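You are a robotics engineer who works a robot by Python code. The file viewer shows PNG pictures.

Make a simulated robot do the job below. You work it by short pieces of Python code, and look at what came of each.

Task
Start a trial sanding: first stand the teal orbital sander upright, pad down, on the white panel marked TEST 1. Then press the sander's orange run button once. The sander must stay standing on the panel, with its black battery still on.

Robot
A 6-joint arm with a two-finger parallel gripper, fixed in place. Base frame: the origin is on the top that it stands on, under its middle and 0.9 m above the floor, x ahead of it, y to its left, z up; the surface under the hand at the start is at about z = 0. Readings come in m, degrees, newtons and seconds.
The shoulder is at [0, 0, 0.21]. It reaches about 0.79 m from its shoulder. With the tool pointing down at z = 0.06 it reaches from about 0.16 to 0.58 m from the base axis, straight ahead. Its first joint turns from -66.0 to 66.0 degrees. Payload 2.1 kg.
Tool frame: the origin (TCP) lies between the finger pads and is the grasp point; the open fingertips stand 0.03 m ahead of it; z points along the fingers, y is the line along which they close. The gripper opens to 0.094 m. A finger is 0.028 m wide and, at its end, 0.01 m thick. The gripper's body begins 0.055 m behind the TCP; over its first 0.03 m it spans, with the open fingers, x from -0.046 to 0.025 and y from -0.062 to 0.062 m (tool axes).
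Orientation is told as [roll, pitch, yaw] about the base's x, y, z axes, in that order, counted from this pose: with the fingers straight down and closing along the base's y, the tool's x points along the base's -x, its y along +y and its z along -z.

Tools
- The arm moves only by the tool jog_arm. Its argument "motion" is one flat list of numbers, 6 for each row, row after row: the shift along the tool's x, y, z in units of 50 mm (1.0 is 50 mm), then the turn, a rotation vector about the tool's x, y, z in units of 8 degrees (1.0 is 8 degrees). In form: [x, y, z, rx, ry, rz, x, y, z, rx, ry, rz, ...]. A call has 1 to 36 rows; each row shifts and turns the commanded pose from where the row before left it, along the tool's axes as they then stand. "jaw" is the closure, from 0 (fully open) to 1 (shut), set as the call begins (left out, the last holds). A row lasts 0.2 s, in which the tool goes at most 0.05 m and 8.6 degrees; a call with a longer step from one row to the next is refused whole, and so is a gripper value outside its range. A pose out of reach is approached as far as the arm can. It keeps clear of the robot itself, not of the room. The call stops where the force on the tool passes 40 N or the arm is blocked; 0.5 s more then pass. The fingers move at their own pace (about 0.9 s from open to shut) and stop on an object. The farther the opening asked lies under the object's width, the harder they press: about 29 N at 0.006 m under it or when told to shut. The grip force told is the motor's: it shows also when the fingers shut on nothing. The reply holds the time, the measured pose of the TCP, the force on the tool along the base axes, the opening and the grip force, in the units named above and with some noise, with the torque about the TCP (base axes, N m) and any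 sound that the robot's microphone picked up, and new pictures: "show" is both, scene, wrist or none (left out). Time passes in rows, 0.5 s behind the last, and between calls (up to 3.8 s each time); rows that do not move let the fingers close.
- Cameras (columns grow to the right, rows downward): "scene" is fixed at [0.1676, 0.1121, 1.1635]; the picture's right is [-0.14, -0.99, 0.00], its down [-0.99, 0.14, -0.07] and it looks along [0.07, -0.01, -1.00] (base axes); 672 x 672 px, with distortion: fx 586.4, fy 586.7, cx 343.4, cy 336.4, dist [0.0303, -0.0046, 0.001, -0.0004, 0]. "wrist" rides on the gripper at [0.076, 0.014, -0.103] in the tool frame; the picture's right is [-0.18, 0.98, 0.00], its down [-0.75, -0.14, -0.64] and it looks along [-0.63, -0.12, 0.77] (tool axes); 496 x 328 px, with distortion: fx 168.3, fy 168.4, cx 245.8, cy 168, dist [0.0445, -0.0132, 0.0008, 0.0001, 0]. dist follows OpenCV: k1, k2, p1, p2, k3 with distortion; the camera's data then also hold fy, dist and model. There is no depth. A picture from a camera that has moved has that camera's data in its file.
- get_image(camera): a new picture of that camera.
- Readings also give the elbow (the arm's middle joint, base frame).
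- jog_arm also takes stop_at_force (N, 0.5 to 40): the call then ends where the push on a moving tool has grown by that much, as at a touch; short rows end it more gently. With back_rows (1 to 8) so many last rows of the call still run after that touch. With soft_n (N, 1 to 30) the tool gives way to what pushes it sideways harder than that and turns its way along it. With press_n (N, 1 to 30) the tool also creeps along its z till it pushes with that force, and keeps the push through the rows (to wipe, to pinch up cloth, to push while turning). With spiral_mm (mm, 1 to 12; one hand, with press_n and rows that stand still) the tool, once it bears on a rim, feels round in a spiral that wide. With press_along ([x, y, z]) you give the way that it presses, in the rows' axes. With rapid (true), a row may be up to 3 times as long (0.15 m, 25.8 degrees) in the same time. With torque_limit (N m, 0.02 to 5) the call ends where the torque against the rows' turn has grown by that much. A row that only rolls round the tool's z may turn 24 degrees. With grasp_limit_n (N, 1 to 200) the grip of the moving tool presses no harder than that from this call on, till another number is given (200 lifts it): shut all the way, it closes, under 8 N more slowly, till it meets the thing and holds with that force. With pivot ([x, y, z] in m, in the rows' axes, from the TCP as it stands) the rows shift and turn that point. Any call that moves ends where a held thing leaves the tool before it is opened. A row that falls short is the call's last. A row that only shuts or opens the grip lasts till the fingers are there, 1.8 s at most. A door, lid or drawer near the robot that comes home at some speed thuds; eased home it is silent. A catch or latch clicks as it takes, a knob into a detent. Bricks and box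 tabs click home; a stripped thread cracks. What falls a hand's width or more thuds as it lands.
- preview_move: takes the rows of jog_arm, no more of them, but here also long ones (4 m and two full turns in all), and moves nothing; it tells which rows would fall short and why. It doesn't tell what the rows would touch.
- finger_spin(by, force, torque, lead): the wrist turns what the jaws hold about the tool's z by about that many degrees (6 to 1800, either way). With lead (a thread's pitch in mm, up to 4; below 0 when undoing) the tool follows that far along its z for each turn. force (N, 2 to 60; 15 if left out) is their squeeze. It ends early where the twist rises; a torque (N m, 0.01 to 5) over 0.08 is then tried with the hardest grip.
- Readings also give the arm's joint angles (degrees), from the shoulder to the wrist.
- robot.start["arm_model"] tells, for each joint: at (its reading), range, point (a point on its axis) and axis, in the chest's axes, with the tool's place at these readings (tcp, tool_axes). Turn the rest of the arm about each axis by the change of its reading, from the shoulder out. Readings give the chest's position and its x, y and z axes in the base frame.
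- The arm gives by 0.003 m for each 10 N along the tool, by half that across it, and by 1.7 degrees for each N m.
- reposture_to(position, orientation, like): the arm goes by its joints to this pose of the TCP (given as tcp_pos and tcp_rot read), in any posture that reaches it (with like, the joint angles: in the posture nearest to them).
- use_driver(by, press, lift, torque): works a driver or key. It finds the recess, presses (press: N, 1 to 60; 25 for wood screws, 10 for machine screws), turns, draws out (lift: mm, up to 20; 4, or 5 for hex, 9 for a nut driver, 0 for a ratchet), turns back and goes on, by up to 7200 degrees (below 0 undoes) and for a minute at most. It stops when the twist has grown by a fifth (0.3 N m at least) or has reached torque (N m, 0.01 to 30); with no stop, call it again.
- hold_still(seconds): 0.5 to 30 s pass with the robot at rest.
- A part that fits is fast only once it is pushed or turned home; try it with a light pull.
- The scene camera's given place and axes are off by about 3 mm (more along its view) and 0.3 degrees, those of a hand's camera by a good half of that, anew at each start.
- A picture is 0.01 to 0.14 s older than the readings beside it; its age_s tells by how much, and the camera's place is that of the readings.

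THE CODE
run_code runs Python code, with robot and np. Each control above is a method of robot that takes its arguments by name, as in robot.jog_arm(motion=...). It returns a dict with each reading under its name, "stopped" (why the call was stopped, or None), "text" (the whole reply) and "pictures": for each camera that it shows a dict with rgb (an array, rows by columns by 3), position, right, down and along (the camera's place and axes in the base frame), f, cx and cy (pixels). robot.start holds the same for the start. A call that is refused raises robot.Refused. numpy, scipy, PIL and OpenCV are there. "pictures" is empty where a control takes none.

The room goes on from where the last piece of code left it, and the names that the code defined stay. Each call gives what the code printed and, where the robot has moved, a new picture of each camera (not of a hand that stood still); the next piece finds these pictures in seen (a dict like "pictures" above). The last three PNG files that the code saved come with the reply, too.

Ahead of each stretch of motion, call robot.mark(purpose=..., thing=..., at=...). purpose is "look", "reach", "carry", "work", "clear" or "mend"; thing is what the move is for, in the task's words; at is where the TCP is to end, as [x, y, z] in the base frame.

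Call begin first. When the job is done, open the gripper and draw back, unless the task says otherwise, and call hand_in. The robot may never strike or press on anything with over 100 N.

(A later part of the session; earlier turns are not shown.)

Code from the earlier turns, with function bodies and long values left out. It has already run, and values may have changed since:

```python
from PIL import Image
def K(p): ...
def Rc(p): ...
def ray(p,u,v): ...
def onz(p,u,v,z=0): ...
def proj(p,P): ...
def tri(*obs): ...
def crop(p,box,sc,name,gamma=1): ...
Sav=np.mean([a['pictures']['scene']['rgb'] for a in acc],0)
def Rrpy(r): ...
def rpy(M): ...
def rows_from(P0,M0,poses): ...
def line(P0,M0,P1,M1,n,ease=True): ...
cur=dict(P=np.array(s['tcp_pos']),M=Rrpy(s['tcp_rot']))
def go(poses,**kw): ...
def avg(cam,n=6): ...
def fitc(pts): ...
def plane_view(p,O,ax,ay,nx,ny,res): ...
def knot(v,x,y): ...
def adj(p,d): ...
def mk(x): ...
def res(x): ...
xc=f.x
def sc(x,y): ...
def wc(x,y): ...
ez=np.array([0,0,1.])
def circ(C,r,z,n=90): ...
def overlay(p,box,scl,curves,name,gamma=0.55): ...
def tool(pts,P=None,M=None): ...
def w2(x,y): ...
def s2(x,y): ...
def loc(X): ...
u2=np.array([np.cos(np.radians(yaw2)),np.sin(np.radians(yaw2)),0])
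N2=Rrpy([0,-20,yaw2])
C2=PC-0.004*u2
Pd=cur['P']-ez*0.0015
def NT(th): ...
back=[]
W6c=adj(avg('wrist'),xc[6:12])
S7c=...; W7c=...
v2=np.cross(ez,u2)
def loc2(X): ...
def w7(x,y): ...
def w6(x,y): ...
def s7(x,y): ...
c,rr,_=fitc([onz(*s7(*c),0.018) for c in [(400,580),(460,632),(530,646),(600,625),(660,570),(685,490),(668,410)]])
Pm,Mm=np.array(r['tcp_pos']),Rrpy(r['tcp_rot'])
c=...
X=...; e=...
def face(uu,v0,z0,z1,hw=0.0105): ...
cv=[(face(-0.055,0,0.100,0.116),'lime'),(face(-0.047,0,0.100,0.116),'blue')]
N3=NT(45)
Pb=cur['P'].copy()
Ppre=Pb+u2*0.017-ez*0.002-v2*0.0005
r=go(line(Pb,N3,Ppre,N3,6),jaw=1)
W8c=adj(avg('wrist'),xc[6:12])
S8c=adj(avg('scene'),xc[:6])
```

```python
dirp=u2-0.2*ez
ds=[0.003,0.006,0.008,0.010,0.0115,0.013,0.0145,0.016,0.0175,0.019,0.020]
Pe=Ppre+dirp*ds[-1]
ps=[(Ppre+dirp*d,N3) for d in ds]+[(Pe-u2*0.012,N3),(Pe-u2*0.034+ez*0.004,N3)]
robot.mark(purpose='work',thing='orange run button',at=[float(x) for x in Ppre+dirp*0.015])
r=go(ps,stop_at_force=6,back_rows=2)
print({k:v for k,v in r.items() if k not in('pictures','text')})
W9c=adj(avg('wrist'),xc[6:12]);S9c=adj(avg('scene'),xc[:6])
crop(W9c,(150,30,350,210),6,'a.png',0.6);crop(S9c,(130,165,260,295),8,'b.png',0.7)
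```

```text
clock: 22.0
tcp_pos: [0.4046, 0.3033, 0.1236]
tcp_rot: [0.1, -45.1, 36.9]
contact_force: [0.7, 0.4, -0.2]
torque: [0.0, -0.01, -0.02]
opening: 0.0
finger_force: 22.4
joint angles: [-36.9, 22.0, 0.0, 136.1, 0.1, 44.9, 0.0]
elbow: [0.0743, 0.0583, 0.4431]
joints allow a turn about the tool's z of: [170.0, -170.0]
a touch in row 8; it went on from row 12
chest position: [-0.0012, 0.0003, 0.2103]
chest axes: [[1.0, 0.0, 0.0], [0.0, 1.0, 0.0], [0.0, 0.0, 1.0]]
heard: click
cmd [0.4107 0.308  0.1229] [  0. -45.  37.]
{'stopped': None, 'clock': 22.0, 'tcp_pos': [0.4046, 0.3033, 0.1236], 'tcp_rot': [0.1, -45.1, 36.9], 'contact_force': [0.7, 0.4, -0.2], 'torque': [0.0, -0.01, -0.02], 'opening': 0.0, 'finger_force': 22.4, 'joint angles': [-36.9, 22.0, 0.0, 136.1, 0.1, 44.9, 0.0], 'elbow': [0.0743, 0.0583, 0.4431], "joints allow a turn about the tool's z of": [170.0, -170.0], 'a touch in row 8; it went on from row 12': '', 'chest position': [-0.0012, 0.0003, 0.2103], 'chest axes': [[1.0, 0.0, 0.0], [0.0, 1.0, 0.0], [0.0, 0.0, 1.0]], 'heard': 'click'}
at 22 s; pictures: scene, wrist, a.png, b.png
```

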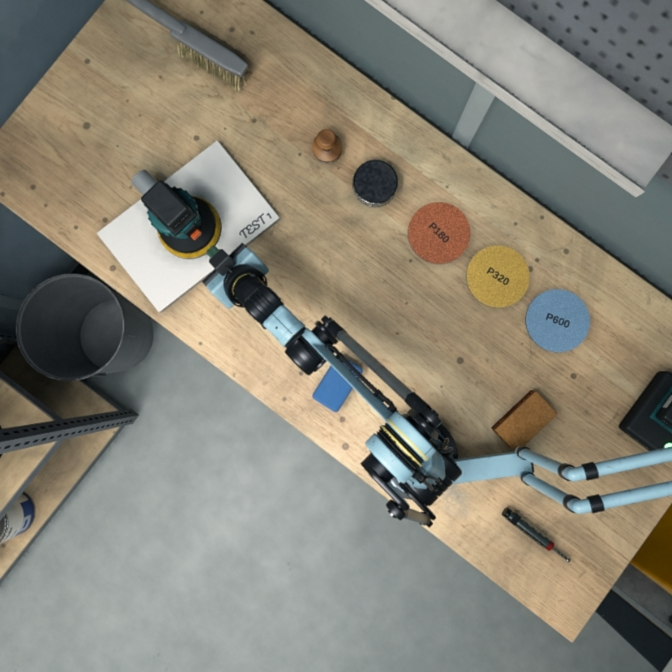

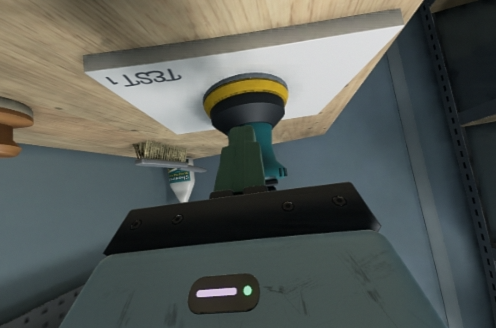

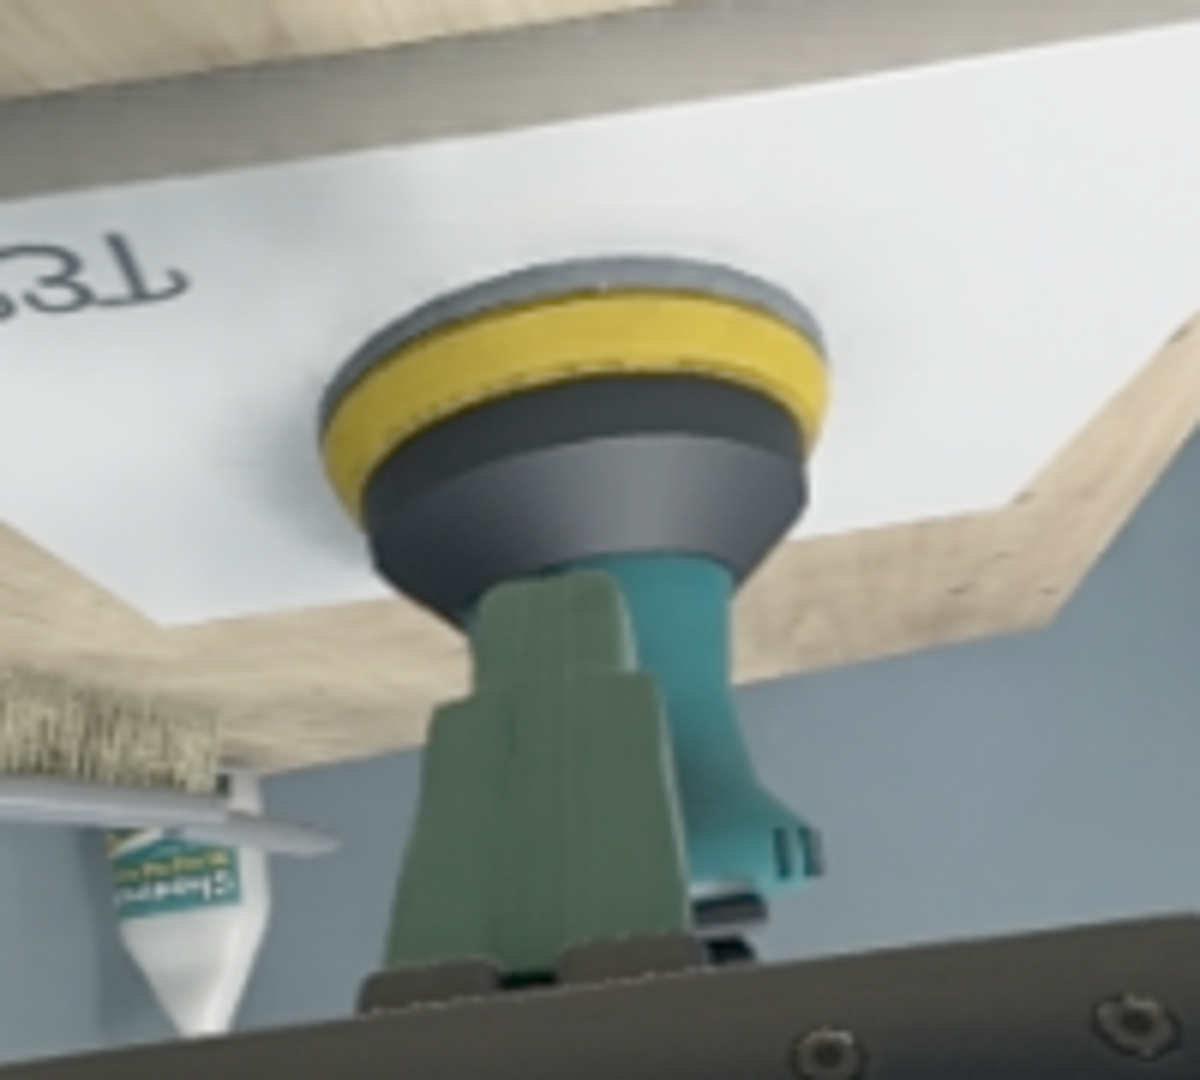

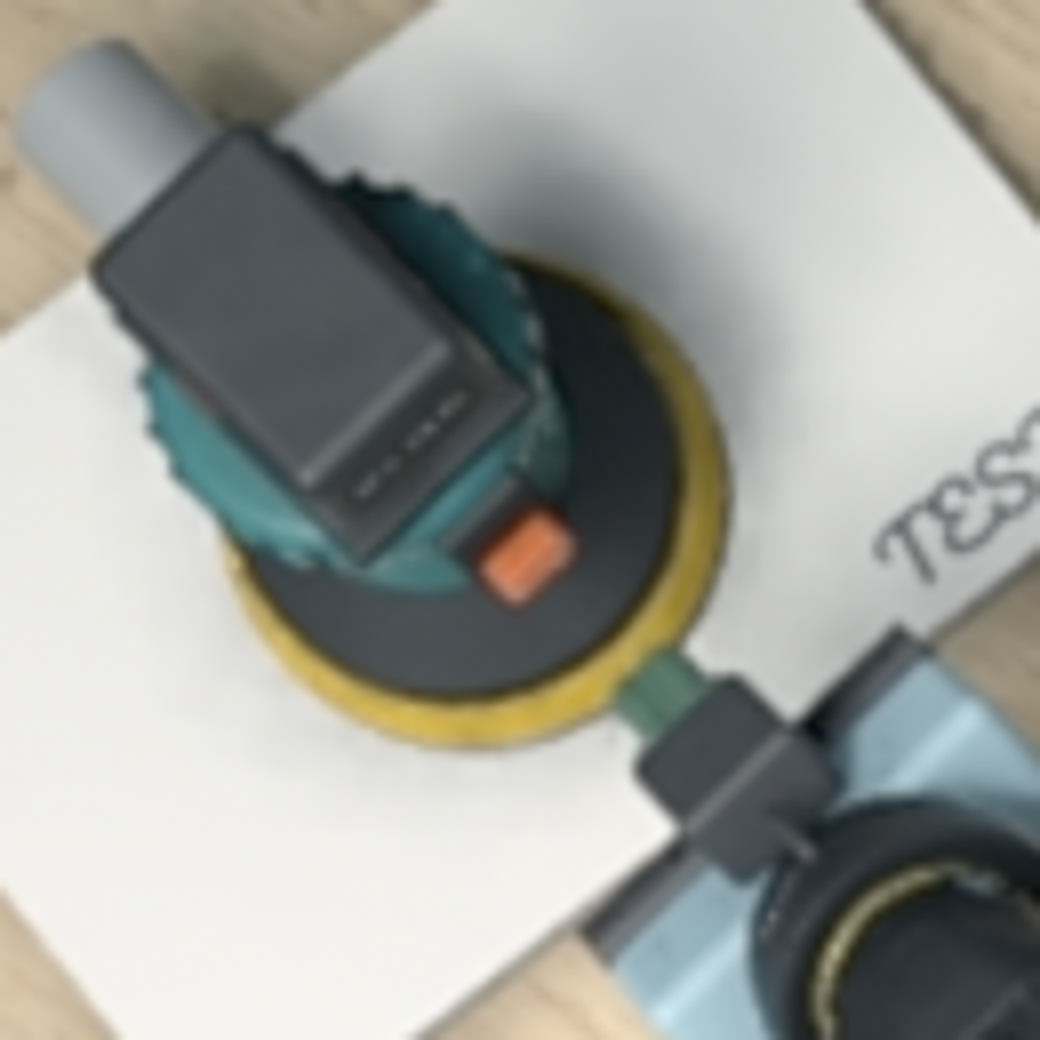

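```python
cur.update(P=np.array(r['tcp_pos']),M=N3)
Pf=cur['P']-u2*0.07+ez*0.09
robot.mark(purpose='clear',thing='teal orbital sander',at=[float(x) for x in Pf])
r=go(line(cur['P'],N3,Pf,N3,5),jaw=0)
S10=avg('scene');W10=avg('wrist')
crop(S10,(85,130,295,320),5,'a.png',0.8);crop(W10,(130,0,370,200),5,'b.png',0.7)
Image.fromarray((np.abs(S10['rgb']-Sav)*2).clip(0,255).astype(np.uint8)).save('c.png')
```

```text
clock: 23.6
tcp_pos: [0.3495, 0.2617, 0.2153]
tcp_rot: [0.1, -44.9, 36.9]
contact_force: [-0.4, -0.8, 0.6]
torque: [-0.03, -0.01, -0.01]
opening: 0.0941
finger_force: 0.1
joint angles: [-36.8, -6.7, 0.0, 114.8, 0.3, 45.1, -0.3]
elbow: [-0.0249, -0.0185, 0.4602]
joints allow a turn about the tool's z of: [170.0, -170.0]
chest position: [-0.0012, 0.0003, 0.2103]
chest axes: [[1.0, 0.0, 0.0], [0.0, 1.0, 0.0], [0.0, 0.0, 1.0]]
cmd [0.3487 0.2612 0.2136] [  0. -45.  37.]
at 24 s; pictures: scene, wrist, a.png, b.png, c.png
```

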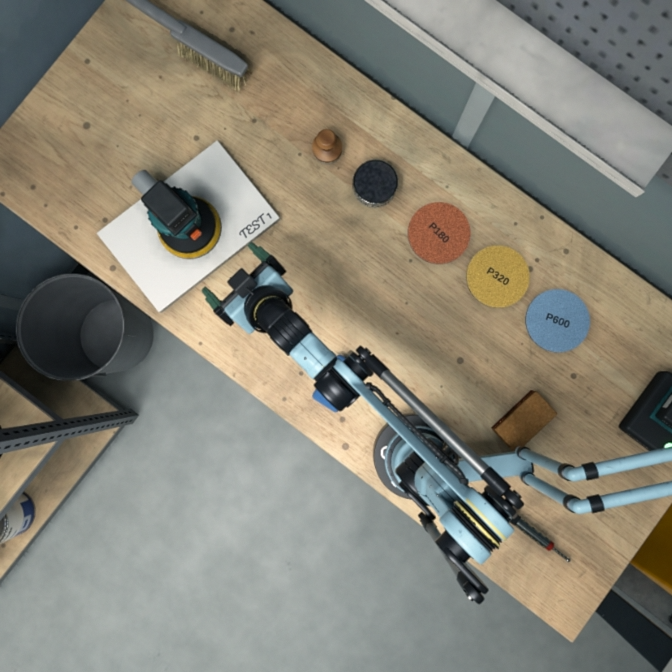

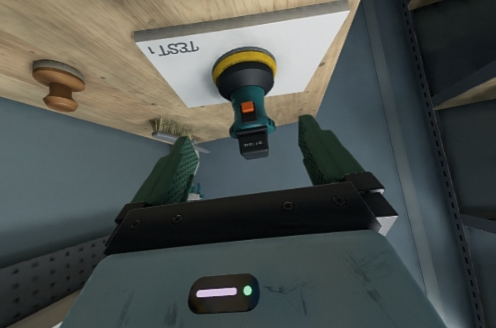

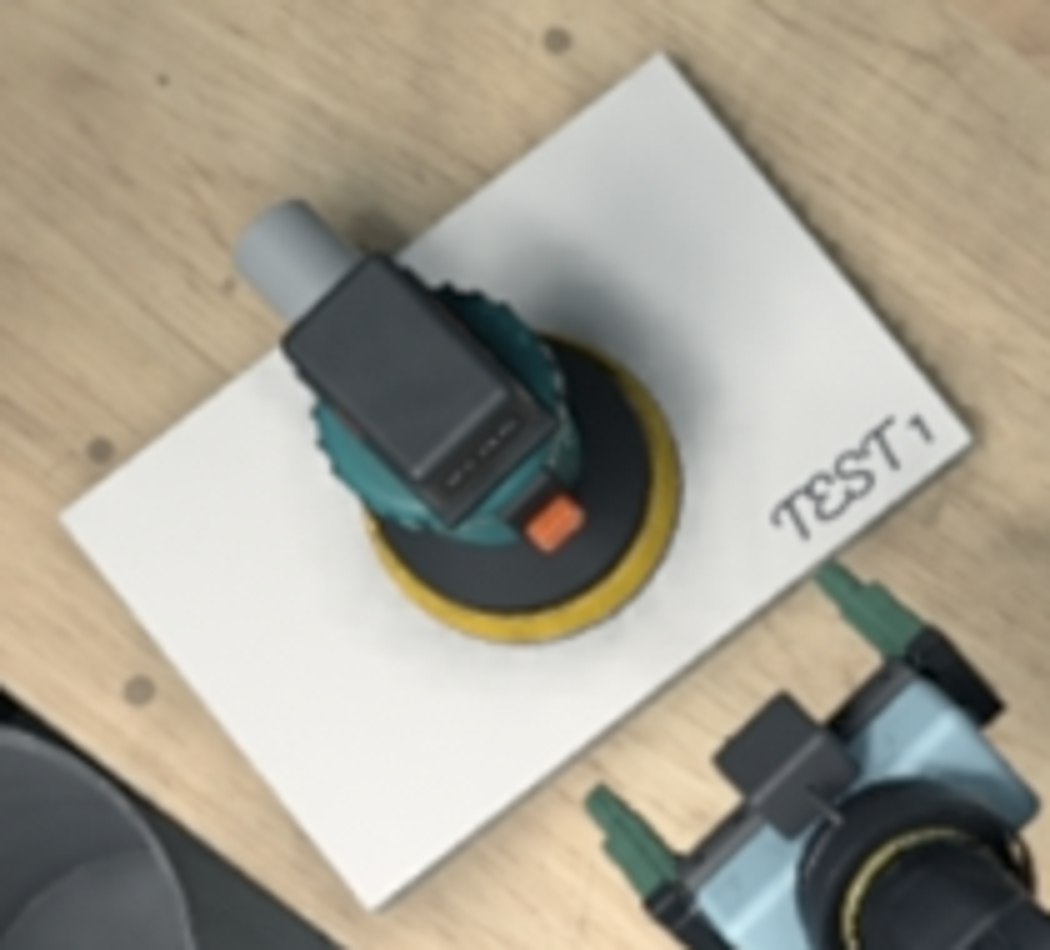

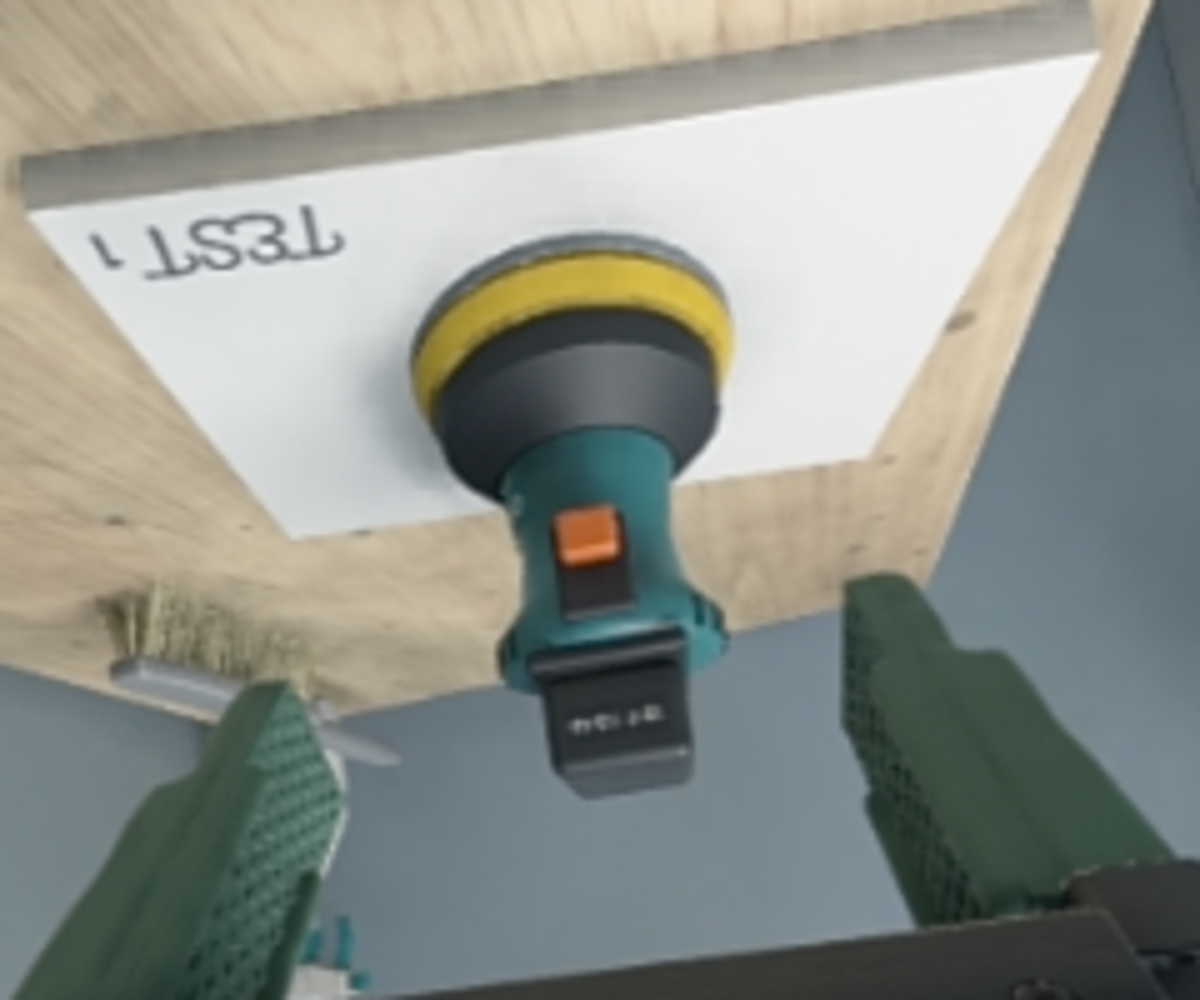

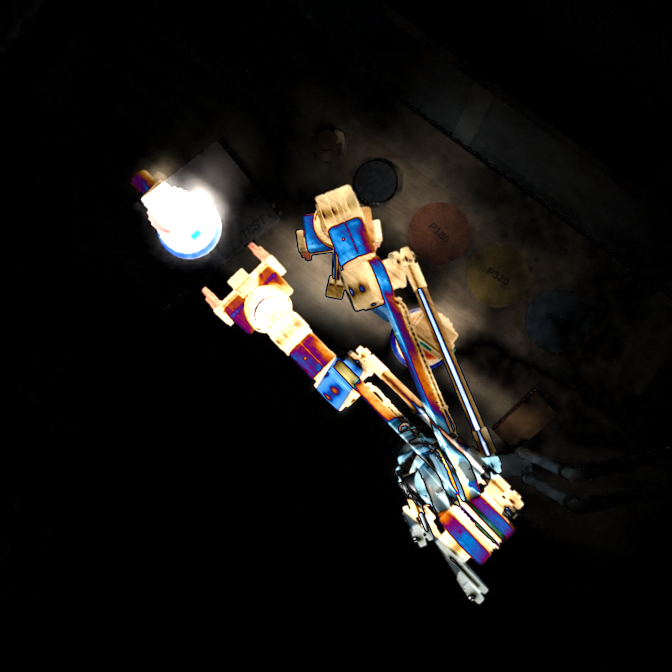

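Request:
hand_in()

```text
Handed in.
```

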